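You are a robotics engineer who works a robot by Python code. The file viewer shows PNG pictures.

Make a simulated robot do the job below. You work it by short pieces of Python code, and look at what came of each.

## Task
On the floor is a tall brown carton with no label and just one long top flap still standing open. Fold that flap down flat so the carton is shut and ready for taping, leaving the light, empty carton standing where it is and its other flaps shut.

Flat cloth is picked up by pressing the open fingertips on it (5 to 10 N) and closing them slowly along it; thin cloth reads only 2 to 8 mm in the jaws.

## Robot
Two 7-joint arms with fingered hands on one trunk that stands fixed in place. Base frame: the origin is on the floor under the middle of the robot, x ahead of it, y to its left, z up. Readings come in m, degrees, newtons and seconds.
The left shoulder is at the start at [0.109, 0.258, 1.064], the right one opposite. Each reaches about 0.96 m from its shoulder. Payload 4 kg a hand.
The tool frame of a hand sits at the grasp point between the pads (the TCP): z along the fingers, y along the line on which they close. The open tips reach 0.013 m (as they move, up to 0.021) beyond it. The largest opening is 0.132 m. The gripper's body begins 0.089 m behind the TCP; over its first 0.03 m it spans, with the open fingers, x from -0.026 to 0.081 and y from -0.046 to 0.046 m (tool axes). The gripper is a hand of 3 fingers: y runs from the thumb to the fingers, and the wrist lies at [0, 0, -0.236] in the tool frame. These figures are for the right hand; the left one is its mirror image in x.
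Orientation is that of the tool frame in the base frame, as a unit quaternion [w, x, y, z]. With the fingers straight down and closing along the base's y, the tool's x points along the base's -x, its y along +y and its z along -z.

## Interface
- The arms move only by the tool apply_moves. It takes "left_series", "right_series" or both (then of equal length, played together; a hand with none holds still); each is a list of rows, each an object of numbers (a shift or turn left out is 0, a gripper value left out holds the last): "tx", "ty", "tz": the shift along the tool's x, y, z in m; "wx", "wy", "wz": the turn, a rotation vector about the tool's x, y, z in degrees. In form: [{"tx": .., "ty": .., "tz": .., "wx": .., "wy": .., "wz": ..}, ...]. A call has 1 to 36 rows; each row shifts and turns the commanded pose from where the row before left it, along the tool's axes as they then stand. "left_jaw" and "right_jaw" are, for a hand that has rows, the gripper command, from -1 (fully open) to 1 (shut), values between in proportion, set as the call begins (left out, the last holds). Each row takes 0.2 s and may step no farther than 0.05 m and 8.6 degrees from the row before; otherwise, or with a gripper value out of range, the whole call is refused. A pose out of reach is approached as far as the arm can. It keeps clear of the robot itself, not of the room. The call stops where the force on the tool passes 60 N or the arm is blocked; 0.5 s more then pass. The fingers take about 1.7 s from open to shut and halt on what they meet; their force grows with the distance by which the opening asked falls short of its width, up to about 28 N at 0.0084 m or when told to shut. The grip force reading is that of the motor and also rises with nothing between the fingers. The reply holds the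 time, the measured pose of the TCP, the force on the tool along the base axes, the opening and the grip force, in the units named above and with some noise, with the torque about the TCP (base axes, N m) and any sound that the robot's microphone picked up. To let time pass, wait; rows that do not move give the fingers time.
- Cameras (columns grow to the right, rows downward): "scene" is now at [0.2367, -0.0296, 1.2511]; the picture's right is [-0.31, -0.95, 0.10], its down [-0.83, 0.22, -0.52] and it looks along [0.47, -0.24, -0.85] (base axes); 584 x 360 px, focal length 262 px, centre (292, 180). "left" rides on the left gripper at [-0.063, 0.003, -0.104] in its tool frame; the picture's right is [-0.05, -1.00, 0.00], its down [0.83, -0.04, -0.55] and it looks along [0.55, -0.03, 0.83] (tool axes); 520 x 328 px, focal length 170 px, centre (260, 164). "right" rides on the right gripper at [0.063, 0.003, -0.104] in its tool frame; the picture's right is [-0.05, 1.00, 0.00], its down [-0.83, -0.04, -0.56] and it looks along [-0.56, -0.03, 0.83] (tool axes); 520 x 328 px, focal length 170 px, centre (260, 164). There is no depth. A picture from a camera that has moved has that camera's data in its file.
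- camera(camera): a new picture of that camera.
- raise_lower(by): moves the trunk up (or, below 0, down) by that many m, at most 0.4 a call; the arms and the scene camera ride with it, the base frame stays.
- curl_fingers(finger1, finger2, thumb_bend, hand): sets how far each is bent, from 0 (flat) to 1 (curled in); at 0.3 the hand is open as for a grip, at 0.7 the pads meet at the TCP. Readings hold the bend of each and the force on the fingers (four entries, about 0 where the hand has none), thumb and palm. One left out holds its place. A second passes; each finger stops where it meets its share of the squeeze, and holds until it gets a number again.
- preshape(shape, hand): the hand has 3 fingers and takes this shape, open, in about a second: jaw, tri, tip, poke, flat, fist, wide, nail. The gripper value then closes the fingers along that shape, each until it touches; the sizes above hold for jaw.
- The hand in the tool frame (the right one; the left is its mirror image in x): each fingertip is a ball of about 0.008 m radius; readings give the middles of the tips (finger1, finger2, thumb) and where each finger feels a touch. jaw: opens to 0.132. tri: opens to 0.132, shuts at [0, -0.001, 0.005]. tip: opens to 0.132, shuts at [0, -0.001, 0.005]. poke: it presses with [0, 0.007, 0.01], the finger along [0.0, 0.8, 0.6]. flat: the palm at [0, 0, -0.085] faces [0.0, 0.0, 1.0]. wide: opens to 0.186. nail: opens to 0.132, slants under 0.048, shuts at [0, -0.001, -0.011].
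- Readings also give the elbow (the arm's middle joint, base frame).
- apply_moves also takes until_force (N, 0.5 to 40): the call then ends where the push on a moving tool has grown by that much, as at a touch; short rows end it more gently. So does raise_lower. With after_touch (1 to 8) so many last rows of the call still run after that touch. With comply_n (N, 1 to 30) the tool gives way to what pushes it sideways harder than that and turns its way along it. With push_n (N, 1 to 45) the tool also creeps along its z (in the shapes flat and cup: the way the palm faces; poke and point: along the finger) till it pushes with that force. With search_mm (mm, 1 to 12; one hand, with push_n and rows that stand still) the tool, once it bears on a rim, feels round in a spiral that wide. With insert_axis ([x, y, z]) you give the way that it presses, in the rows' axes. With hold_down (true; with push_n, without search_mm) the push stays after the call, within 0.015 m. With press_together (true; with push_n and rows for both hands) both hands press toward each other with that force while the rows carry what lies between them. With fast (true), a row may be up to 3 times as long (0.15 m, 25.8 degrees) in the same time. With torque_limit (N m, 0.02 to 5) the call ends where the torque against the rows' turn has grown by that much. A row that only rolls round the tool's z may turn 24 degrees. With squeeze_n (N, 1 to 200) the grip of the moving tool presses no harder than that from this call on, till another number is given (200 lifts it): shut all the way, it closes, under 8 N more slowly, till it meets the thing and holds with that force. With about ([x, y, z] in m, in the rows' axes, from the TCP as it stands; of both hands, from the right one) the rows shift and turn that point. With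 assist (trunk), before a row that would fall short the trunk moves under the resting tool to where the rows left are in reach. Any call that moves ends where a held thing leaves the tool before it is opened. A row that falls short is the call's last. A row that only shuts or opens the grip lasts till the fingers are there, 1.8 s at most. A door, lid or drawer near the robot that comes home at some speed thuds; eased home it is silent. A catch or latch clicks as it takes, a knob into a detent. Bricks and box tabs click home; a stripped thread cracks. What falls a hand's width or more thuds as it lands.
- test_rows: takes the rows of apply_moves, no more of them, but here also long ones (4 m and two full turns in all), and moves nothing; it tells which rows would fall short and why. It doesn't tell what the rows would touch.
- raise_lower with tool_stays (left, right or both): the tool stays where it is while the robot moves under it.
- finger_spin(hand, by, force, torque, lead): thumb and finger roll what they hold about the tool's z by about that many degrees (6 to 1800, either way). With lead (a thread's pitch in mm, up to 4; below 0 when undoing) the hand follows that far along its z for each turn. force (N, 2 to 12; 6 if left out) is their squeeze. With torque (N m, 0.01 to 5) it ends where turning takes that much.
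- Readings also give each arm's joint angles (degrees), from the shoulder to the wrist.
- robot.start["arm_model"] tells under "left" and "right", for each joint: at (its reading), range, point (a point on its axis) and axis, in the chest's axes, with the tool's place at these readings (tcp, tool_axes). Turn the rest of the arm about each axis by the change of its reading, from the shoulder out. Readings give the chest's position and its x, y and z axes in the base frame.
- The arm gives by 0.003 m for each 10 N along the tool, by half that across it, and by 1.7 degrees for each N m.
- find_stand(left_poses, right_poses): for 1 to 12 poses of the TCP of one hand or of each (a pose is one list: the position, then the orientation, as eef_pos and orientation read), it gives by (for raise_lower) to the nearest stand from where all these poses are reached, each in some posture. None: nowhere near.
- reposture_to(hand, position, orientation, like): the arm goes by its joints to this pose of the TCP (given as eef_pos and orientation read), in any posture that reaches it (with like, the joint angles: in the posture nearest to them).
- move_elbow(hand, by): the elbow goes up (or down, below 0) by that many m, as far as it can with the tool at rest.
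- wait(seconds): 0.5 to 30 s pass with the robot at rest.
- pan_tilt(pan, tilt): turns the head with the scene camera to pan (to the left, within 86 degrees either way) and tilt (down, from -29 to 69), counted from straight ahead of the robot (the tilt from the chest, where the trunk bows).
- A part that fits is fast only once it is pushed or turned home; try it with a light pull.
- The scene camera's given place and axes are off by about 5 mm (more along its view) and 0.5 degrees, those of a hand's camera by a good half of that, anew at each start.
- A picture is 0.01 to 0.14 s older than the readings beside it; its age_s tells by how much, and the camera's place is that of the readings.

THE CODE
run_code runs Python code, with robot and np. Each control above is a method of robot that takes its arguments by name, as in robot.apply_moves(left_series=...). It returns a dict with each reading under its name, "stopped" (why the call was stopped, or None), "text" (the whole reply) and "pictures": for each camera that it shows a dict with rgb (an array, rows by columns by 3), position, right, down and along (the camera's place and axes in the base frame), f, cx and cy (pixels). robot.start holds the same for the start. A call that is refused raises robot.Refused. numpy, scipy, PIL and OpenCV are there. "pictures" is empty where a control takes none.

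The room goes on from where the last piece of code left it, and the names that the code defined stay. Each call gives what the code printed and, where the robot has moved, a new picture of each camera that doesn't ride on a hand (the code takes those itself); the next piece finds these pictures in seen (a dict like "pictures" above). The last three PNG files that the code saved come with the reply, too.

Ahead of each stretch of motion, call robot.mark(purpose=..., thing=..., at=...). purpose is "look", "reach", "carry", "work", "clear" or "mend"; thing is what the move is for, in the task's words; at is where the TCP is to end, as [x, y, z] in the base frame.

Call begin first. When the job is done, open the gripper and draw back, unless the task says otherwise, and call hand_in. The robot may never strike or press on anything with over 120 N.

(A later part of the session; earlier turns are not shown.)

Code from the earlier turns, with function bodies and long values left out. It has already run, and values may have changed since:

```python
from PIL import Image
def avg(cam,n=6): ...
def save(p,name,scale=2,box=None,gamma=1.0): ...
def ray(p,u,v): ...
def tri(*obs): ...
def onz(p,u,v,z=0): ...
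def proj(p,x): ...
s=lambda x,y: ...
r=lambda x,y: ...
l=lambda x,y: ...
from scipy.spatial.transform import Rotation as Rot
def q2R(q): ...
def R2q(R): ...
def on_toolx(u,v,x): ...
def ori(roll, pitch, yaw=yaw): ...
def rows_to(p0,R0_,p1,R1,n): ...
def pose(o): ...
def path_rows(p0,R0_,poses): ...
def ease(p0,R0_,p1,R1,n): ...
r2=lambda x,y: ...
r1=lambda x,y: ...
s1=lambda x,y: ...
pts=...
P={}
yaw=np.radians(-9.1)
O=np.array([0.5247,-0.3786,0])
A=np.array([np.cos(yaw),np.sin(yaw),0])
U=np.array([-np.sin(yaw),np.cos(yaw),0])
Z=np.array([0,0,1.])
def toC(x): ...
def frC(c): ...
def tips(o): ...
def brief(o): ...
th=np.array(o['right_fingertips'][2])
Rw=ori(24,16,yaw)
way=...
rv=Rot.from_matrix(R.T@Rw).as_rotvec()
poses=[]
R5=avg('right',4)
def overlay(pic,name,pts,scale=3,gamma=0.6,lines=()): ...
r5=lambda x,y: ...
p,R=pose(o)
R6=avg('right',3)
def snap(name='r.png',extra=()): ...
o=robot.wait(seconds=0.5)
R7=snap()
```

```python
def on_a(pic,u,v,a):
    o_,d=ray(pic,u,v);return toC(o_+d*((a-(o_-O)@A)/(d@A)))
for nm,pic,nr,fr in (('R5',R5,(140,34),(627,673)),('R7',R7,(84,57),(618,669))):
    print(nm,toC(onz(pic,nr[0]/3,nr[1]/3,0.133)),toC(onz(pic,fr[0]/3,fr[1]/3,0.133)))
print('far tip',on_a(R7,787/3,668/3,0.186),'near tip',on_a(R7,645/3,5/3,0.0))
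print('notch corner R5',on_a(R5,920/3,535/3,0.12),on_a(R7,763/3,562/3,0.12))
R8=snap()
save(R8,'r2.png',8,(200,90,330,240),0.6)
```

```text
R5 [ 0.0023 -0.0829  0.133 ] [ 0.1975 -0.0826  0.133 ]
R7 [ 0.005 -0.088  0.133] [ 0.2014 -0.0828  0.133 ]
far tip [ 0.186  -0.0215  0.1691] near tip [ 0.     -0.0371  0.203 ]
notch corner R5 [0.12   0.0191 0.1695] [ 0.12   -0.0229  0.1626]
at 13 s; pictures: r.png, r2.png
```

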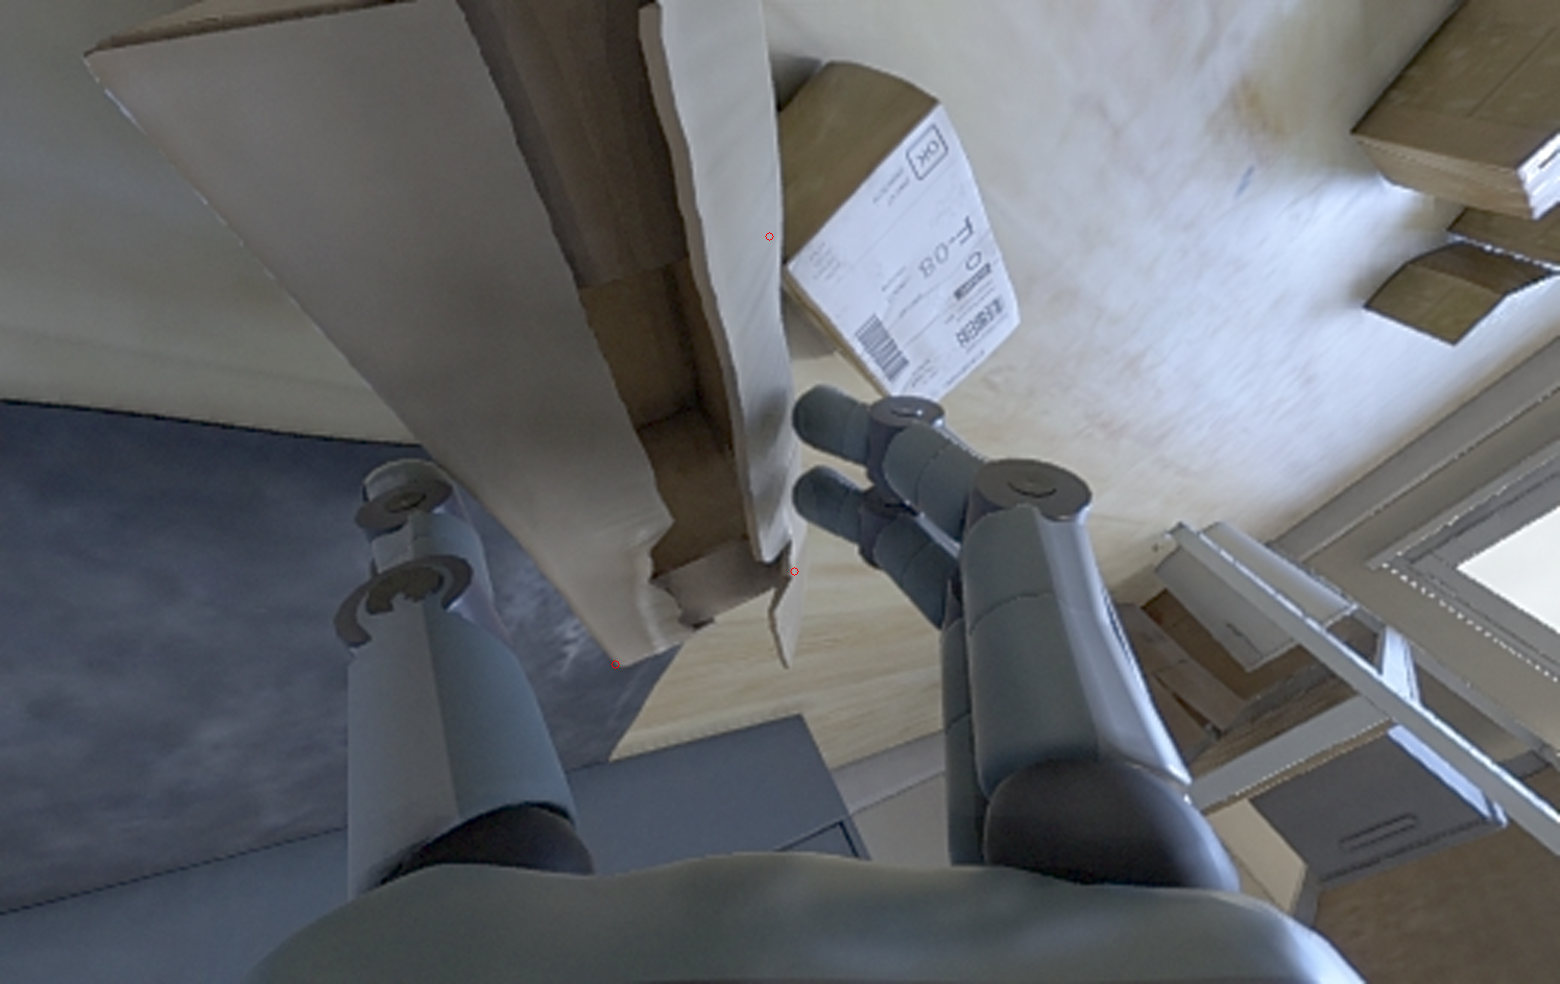

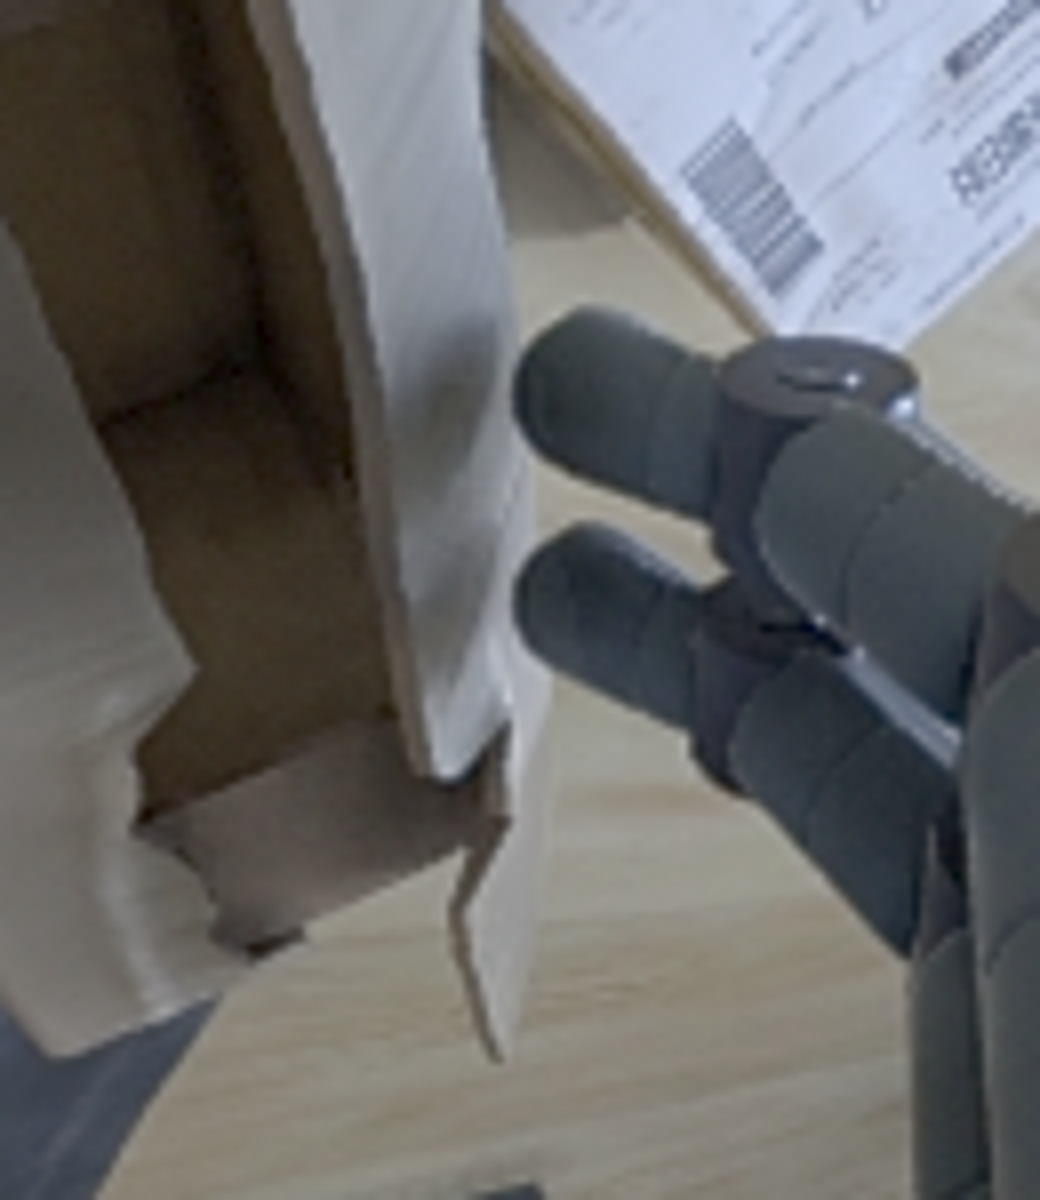

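```python
robot.mark(purpose='work',thing='open long flap of the carton',at=o['right_eef_pos'])
o=robot.curl_fingers(finger1=0.81,finger2=0.81,hand='right')
brief(o)
o=robot.wait(seconds=0.5);brief(o)
R9=snap()
```

```text
stopped None t 14.3 tcp [0.6061, -0.4065, 0.1614] F [-0.2, 0.3, 0.6] bend [0.77, 0.77, 0.21] ff [0.3, 0.0, 0.0, 0.1, 0.1, 0.0] grip 0.0
 tips tool [[0.0125, -0.0061, -0.0035], [-0.0118, -0.0051, -0.0032], [-0.0004, -0.0913, -0.0046]] 
 tips carton [[0.0718, -0.0202, 0.1589], [0.0952, -0.022, 0.1651], [0.0835, -0.0999, 0.1284]]
stopped None t 15.0 tcp [0.606, -0.4067, 0.1613] F [0.8, -0.2, 0.4] bend [0.79, 0.79, 0.22] ff [0.1, 0.0, 0.1, 0.1, 0.1, 0.0] grip 0.3
 tips tool [[0.0123, -0.0082, -0.0075], [-0.0118, -0.0083, -0.0067], [0.0, -0.088, -0.0028]] 
 tips carton [[0.0708, -0.0239, 0.1615], [0.0942, -0.0264, 0.1668], [0.0837, -0.0964, 0.128]]
at 15 s; pictures: scene, r.png
```

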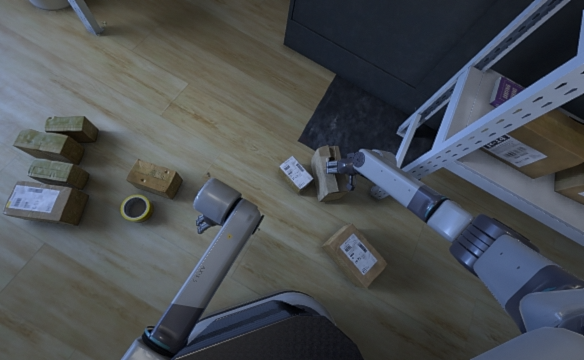

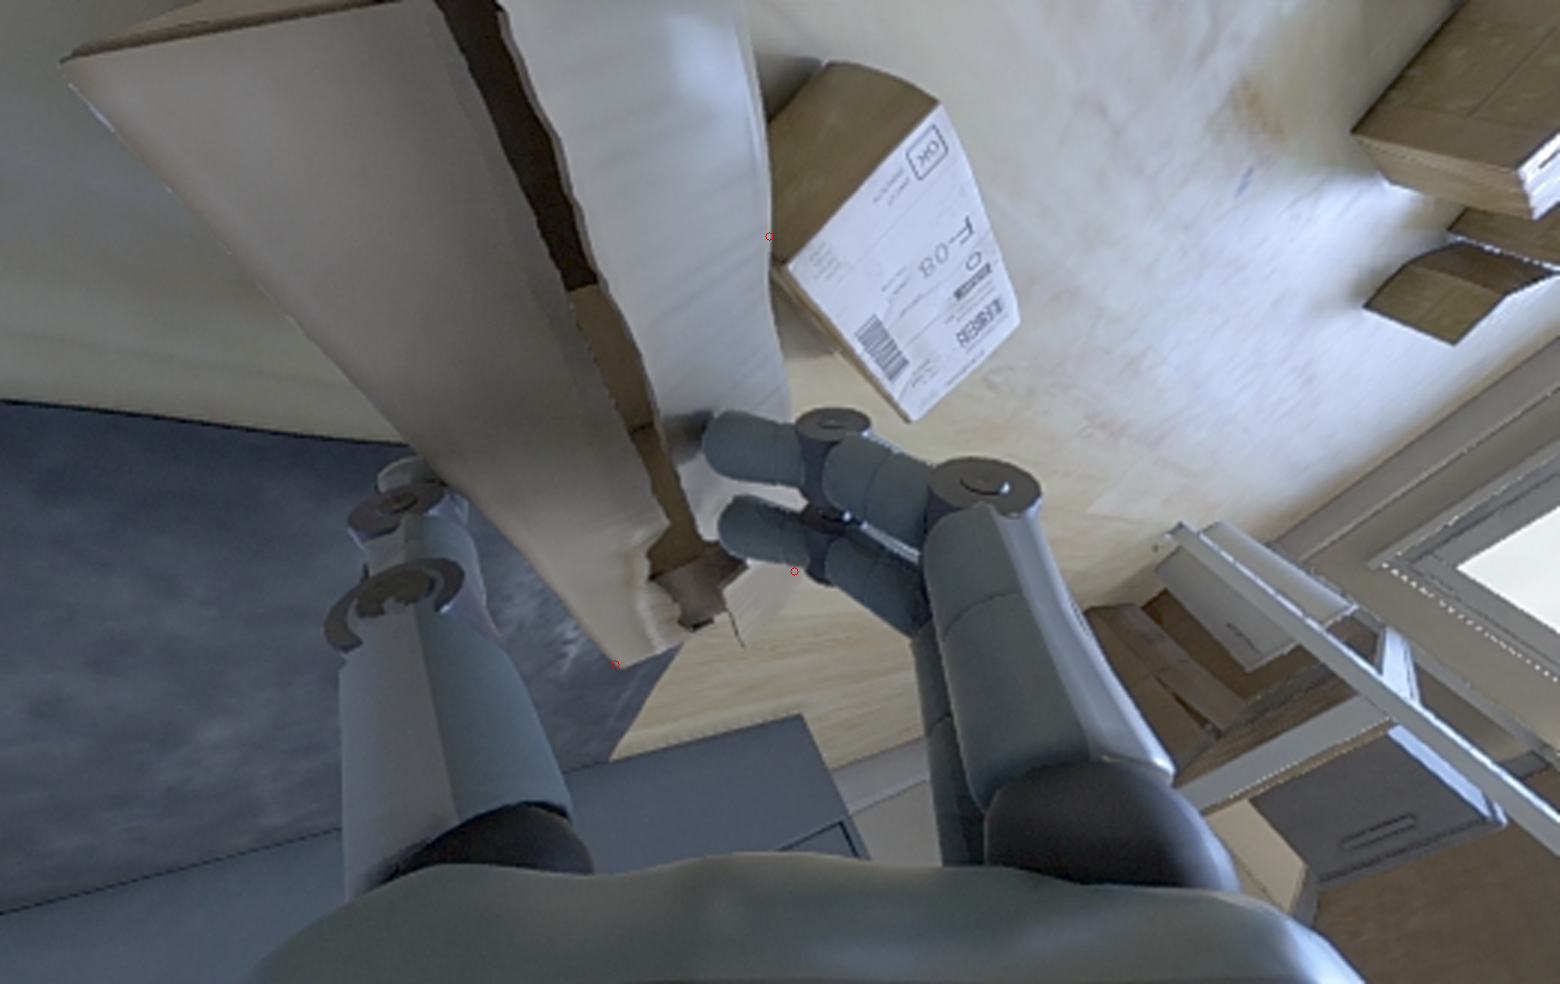

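```python
print(toC(onz(R9,61/3,65/3,0.133)),toC(onz(R9,620/3,668/3,0.133)),on_a(R9,745/3,648/3,0.188))
p,R=pose(o)
steps=[(-0.0025,-0.003),(-0.0045,-0.007),(-0.006,-0.011),(-0.0065,-0.0145),(-0.0065,-0.016)]
poses=[(p+du*U+dz*Z,R) for du,dz in steps]
robot.mark(purpose='work',thing='open long flap of the carton',at=poses[-1][0].round(3).tolist())
o=robot.apply_moves(right_series=path_rows(p,R,poses),until_force=2.5)
brief(o)
R10=snap()
```

```text
[ 0.0054 -0.0906  0.133 ] [ 0.2013 -0.0819  0.133 ] [ 0.188  -0.0327  0.1539]
stopped stopped in row 5 (right hand): the force on the tool changed by as much as was asked; the commanded pose now lies on the row's line, as far along as the tool got t 16.6 tcp [0.6071, -0.4135, 0.1485] F [0.9, 0.5, 2.2] bend [0.81, 0.81, 0.22] ff [2.0, 0.0, 0.0, 0.0, 0.0, 0.0] grip 0.5
 tips tool [[0.0126, -0.0088, -0.0103], [-0.0123, -0.0092, -0.0096], [-0.0002, -0.0851, -0.0017]] 
 tips carton [[0.0719, -0.032, 0.1508], [0.096, -0.035, 0.1563], [0.0862, -0.0999, 0.1155]]
at 17 s; pictures: scene, r.png
```

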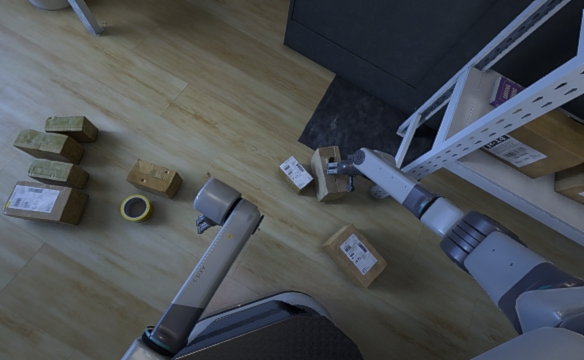

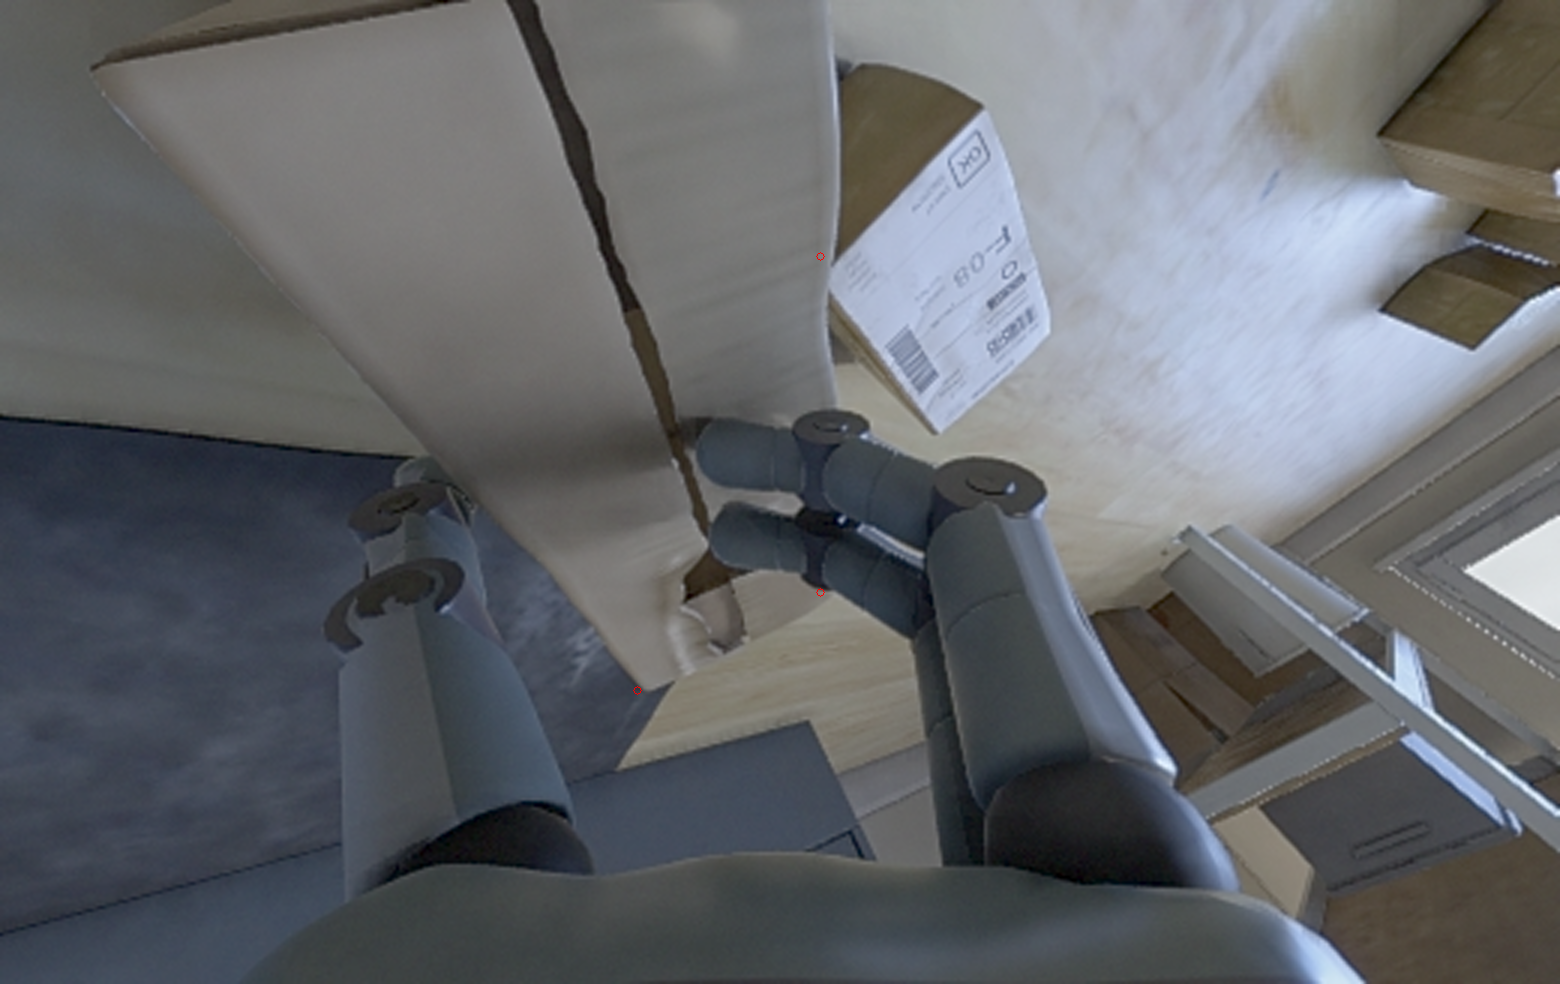

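```python
R10=avg('right',4);S10=avg('scene',4)
print(toC(onz(R10,91/3,70/3,0.133)),toC(onz(R10,645/3,690/3,0.133)))
save(R10,'r.png',12,(200,160,300,240),0.6)
save(S10,'s.png',14,(290,135,360,215),0.6)
L10=avg('left',3);save(L10,'l.png',2,None,0.7)
```

```text
[ 0.0049 -0.0879  0.133 ] [ 0.1989 -0.0799  0.133 ]
at 17 s; pictures: r.png, s.png, l.png
```

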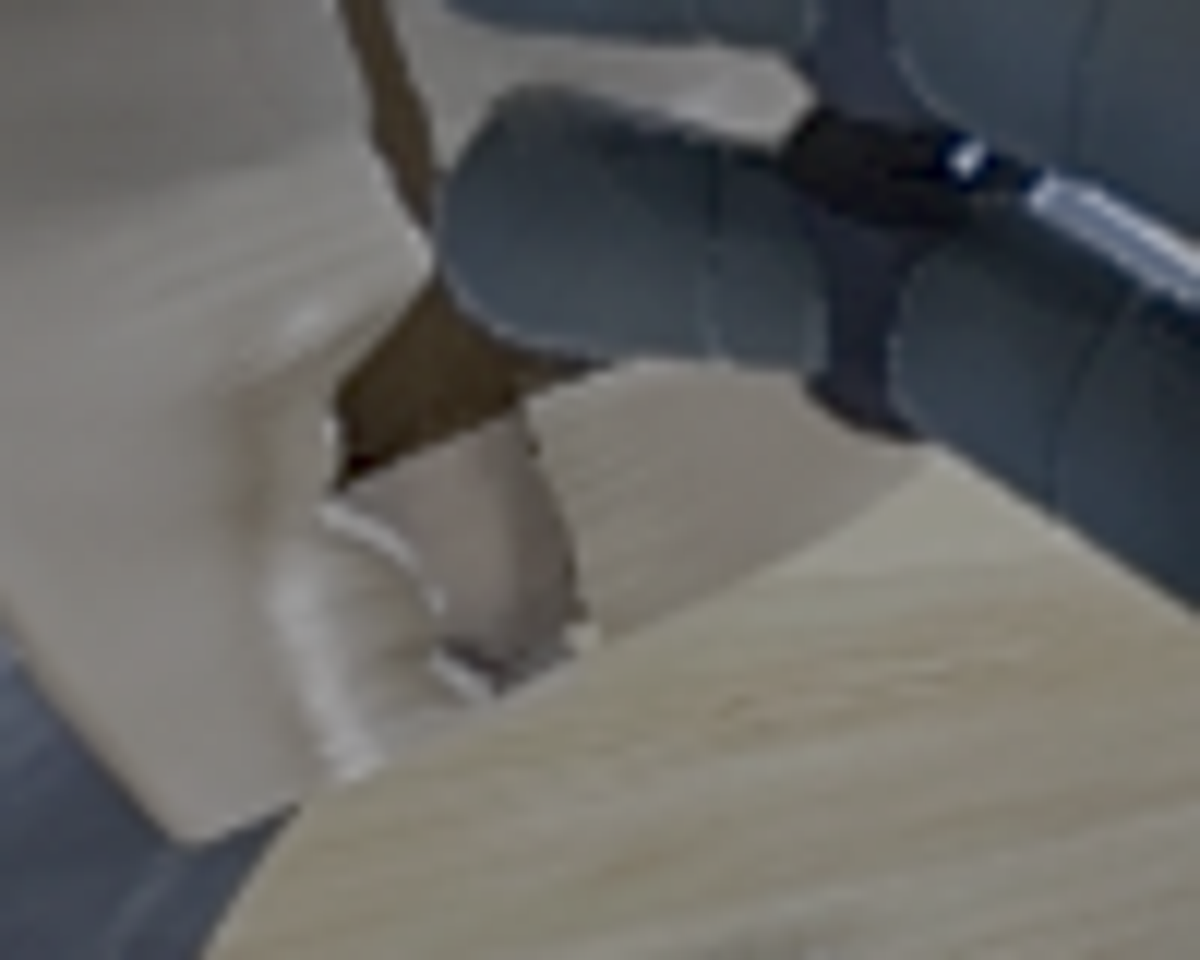

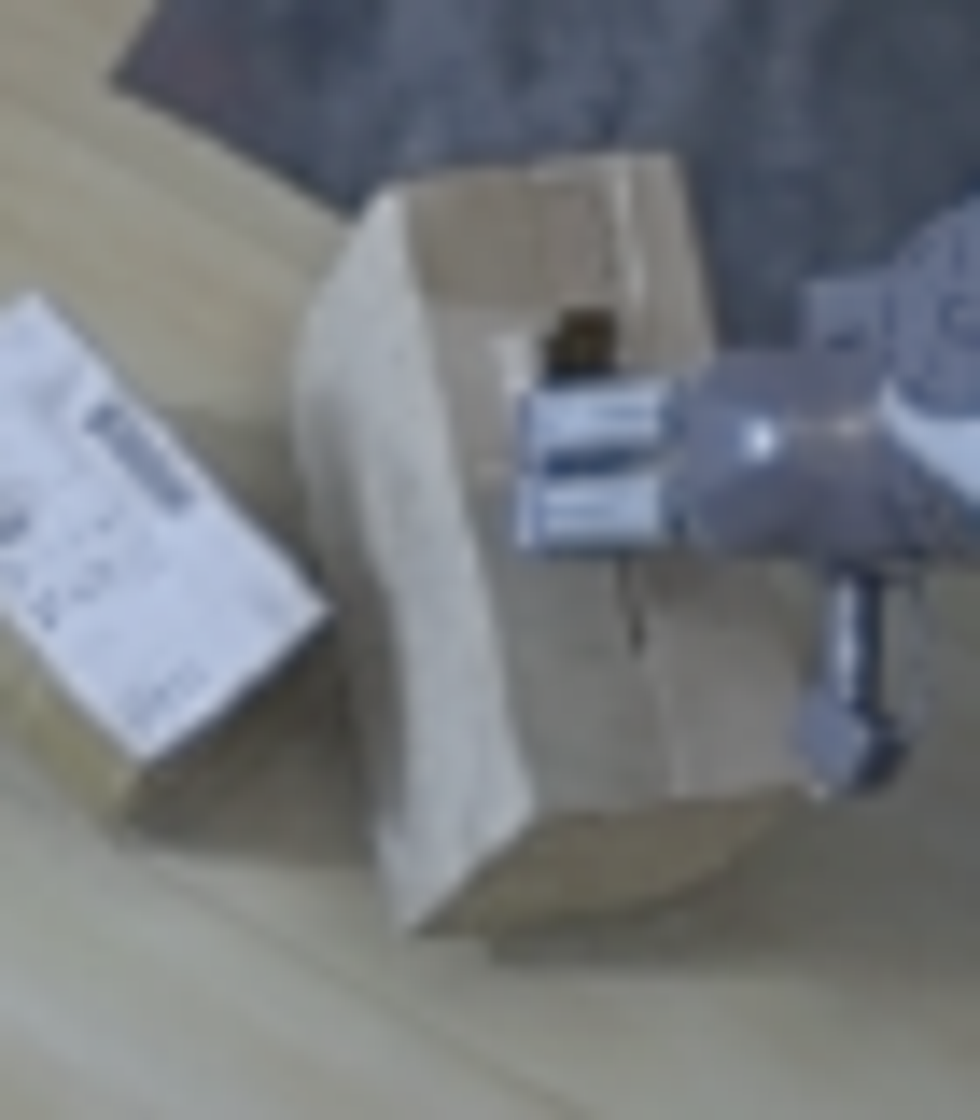

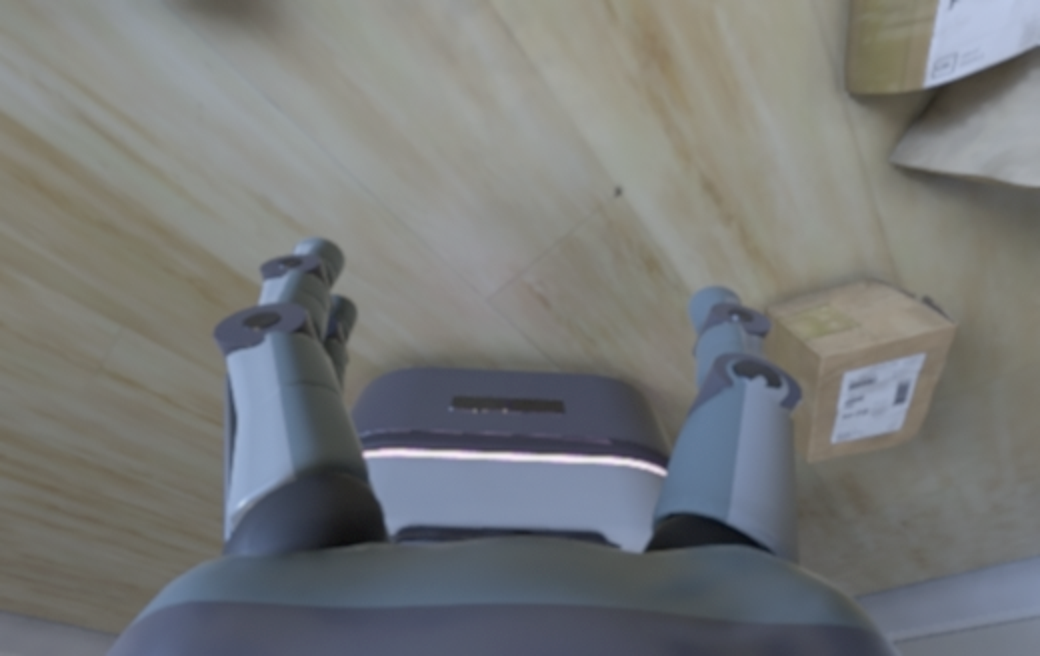

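```python
p,R=pose(o)
robot.mark(purpose='work',thing='open long flap of the carton',at=(p-0.003*Z).round(3).tolist())
o=robot.apply_moves(right_series=path_rows(p,R,[(p-0.0015*Z,R),(p-0.003*Z,R),(p-0.004*Z,R)]),until_force=3)
brief(o)
o=robot.wait(seconds=1.0);brief(o)
R11=snap('r0.png')
p,R=pose(o)
robot.mark(purpose='clear',thing='open long flap of the carton',at=(p+0.022*Z-0.004*U).round(3).tolist())
o=robot.apply_moves(right_series=path_rows(p,R,[(p+0.004*Z,R),(p+0.012*Z-0.002*U,R),(p+0.022*Z-0.004*U,R)]))
brief(o)
R12=snap('r.png')
```

```text
stopped stopped in row 3 (right hand): the force on the tool changed by as much as was asked; the commanded pose now lies on the row's line, as far along as the tool got t 17.7 tcp [0.607, -0.4136, 0.1483] F [0.0, 1.4, 3.2] bend [0.81, 0.81, 0.21] ff [3.0, 0.1, 0.1, 0.0, 0.1, 0.1] grip 2.2
 tips tool [[0.0126, -0.0088, -0.0103], [-0.0123, -0.0092, -0.0096], [-0.0002, -0.0851, -0.0017]] 
 tips carton [[0.0718, -0.0321, 0.1506], [0.0959, -0.0351, 0.1561], [0.0861, -0.1, 0.1153]]
stopped None t 18.7 tcp [0.6066, -0.4135, 0.1482] F [1.3, 0.8, 4.5] bend [0.81, 0.81, 0.21] ff [4.1, 0.0, 0.1, 0.1, 0.1, 0.0] grip 2.0
 tips tool [[0.0126, -0.0088, -0.0103], [-0.0123, -0.0092, -0.0096], [-0.0002, -0.0851, -0.0017]] 
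 tips carton [[0.0714, -0.0321, 0.1505], [0.0955, -0.0351, 0.156], [0.0859, -0.1, 0.1152]]
stopped None t 19.6 tcp [0.604, -0.4163, 0.1696] F [-0.4, -0.7, -0.6] bend [0.81, 0.81, 0.21] ff [0.0, 0.0, 0.0, 0.0, 0.0, 0.0] grip 0.0
 tips tool [[0.0126, -0.0101, -0.0101], [-0.0123, -0.0092, -0.0096], [-0.0002, -0.0851, -0.0017]] 
 tips carton [[0.0693, -0.0364, 0.1712], [0.0934, -0.0382, 0.1774], [0.0836, -0.1032, 0.1367]]
at 20 s; pictures: scene, r0.png, r.png
```

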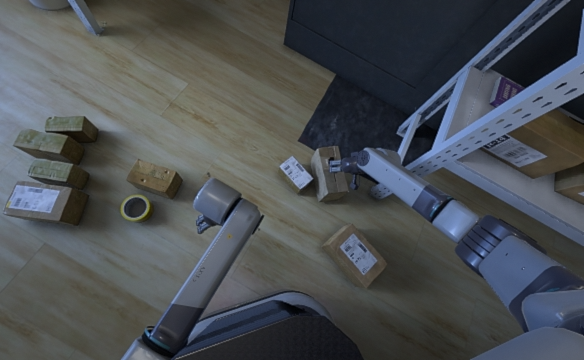

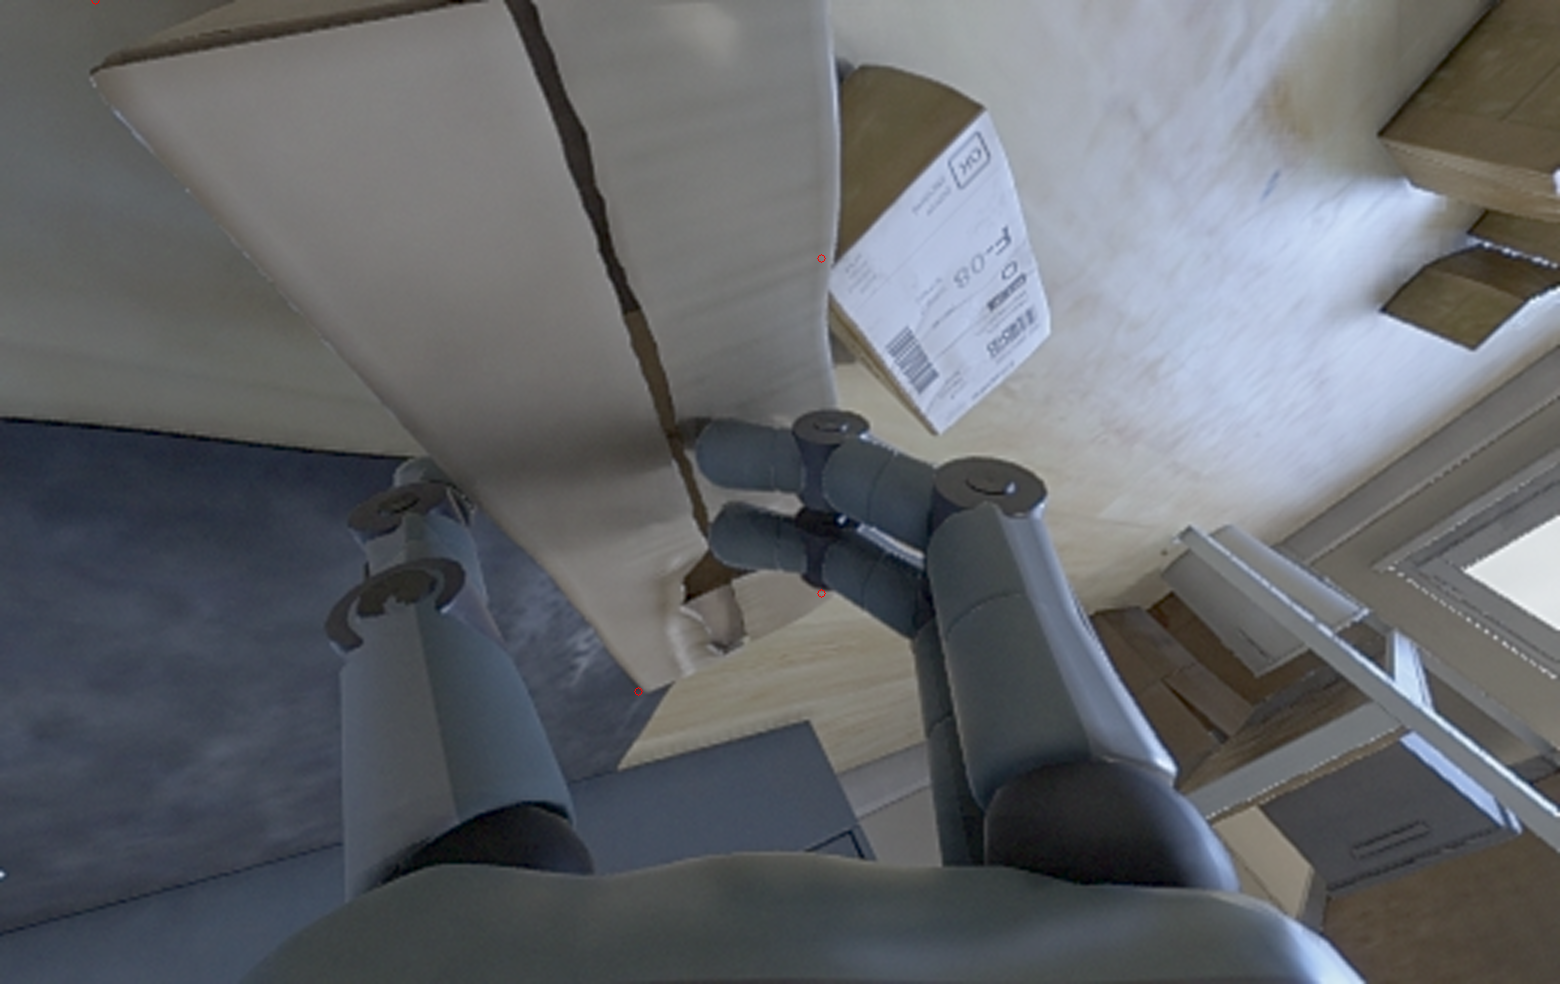

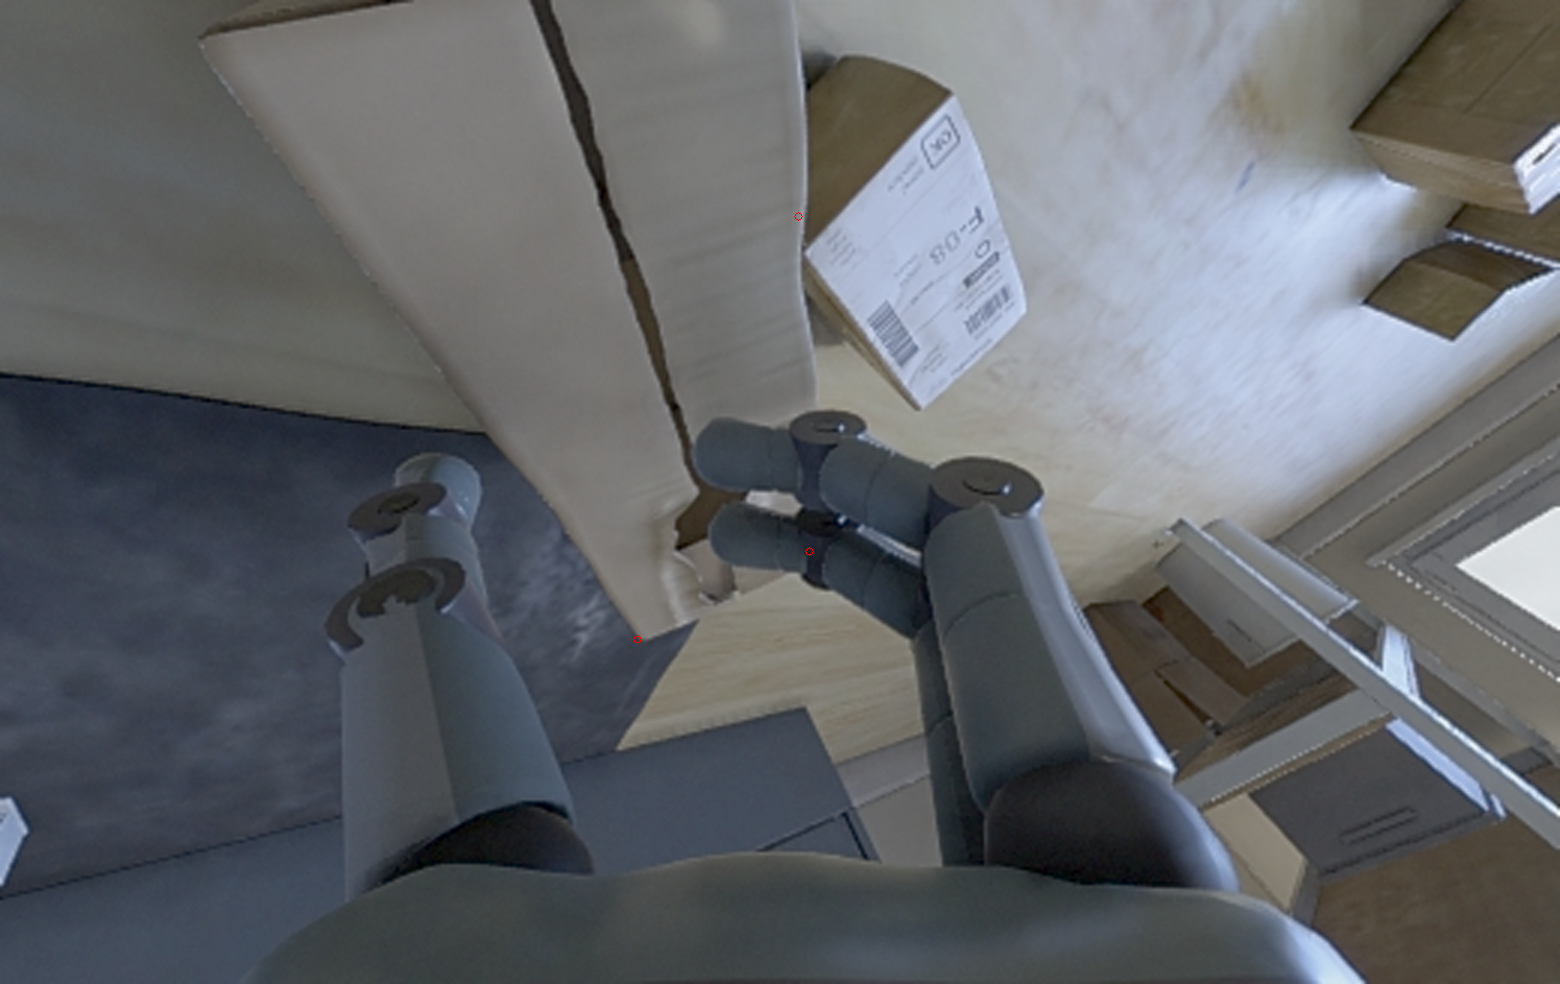

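```python
p,R=pose(o)
pe=np.array([0.45,-0.385,0.265]);Re=ori(6,16,yaw)
rv=Rot.from_matrix(R.T@Re).as_rotvec()
poses=[]
n=7
for i in range(1,n+1):
    s_=i/n;sx=3*s_**2-2*s_**3;sz=1-(1-s_)**2
    q=p+(pe-p)*np.array([sx,sx,sz]);poses.append((q,R@Rot.from_rotvec(rv*sx).as_matrix()))
robot.mark(purpose='clear',thing='carton',at=pe.tolist())
o=robot.apply_moves(right_series=path_rows(p,R,poses),right_jaw=-1)
brief(o)
o=robot.wait(seconds=2);brief(o)
R13=avg('right',4);S13=avg('scene',4)
save(R13,'r.png',3,None,0.6);save(S13,'s.png',14,(290,135,360,215),0.6)
```

```text
stopped None t 21.5 tcp [0.4502, -0.3873, 0.2646] F [-0.4, 0.3, 0.0] bend [0.3, 0.3, 0.31] ff [0.0, 0.1, 0.1, 0.1, 0.1, 0.0] grip 0.1
 tips tool [[0.012, 0.0749, 0.0047], [-0.0122, 0.0745, 0.0054], [-0.0004, -0.0762, 0.0036]] 
 tips carton [[-0.0821, 0.055, 0.2647], [-0.0586, 0.0538, 0.2707], [-0.0711, -0.0958, 0.2532]]
stopped None t 23.5 tcp [0.4501, -0.3873, 0.2644] F [-0.3, -0.2, 0.0] bend [0.3, 0.3, 0.31] ff [0.0, 0.0, 0.0, 0.0, 0.0, 0.0] grip 0.1
 tips tool [[0.012, 0.0749, 0.0047], [-0.0122, 0.0745, 0.0054], [-0.0004, -0.0762, 0.0036]] 
 tips carton [[-0.0824, 0.0549, 0.2647], [-0.0589, 0.0538, 0.2706], [-0.0711, -0.0958, 0.2529]]
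at 24 s; pictures: scene, r.png, s.png
```

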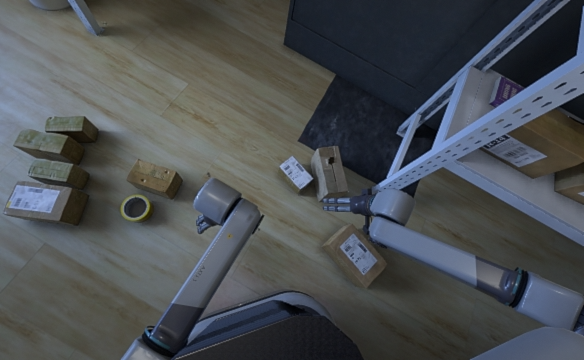

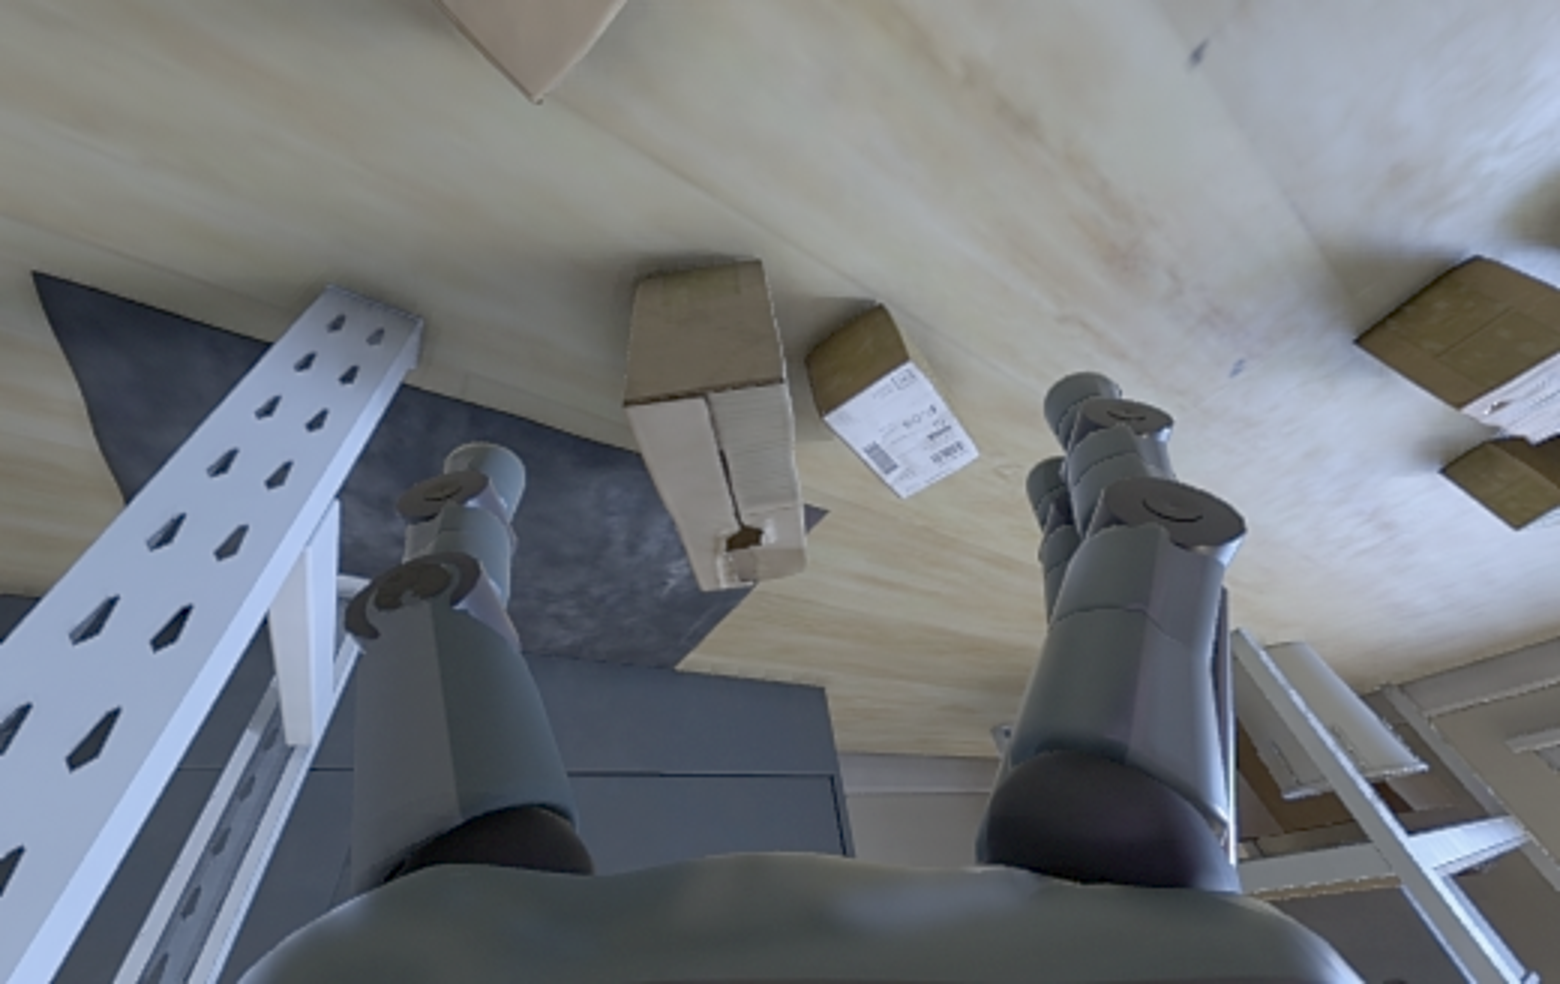

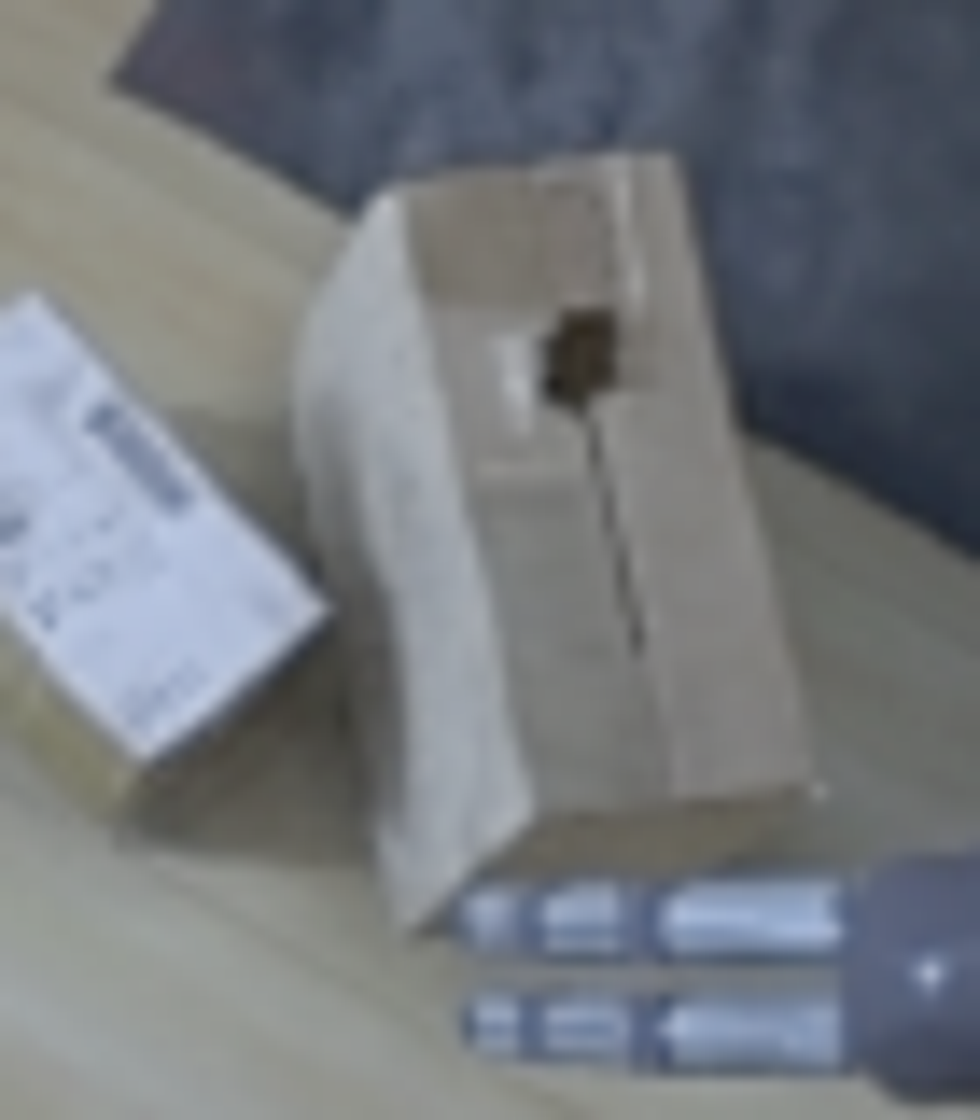

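```python
save(R13,'r.png',14,(200,115,280,205),0.6)
for n,(u,v) in {'right hinge':(624,404),'shut flap tip':(705,397),'folded flap tip':(710,395),'left hinge':(787,381)}.items():
    print(n,on_a(R13,u/3,v/3,0.003))
print(toC(onz(R13,702/3,591/3,0.133)),toC(onz(R13,806/3,568/3,0.133)))
```

```text
right hinge [ 0.003  -0.088   0.1343]
shut flap tip [ 0.003  -0.0463  0.1365]
folded flap tip [ 0.003  -0.0437  0.1354]
left hinge [ 0.003  -0.0031  0.1315]
[ 0.2012 -0.0816  0.133 ] [0.1875 0.0041 0.133 ]
at 24 s; pictures: r.png
```

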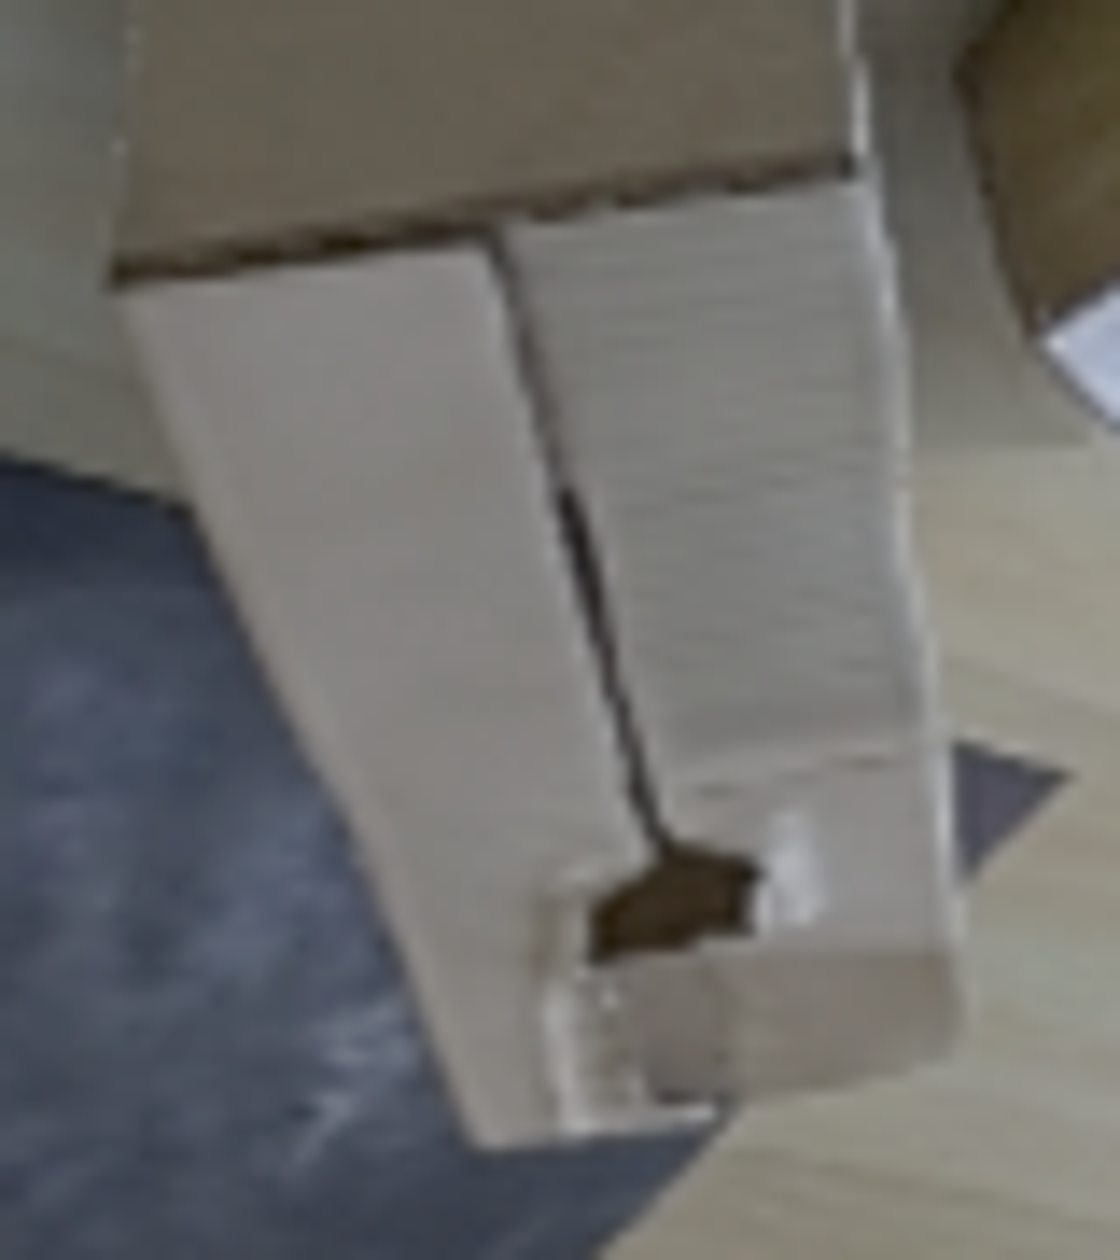

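Request:
hand_in()

```text
Handed in.
```

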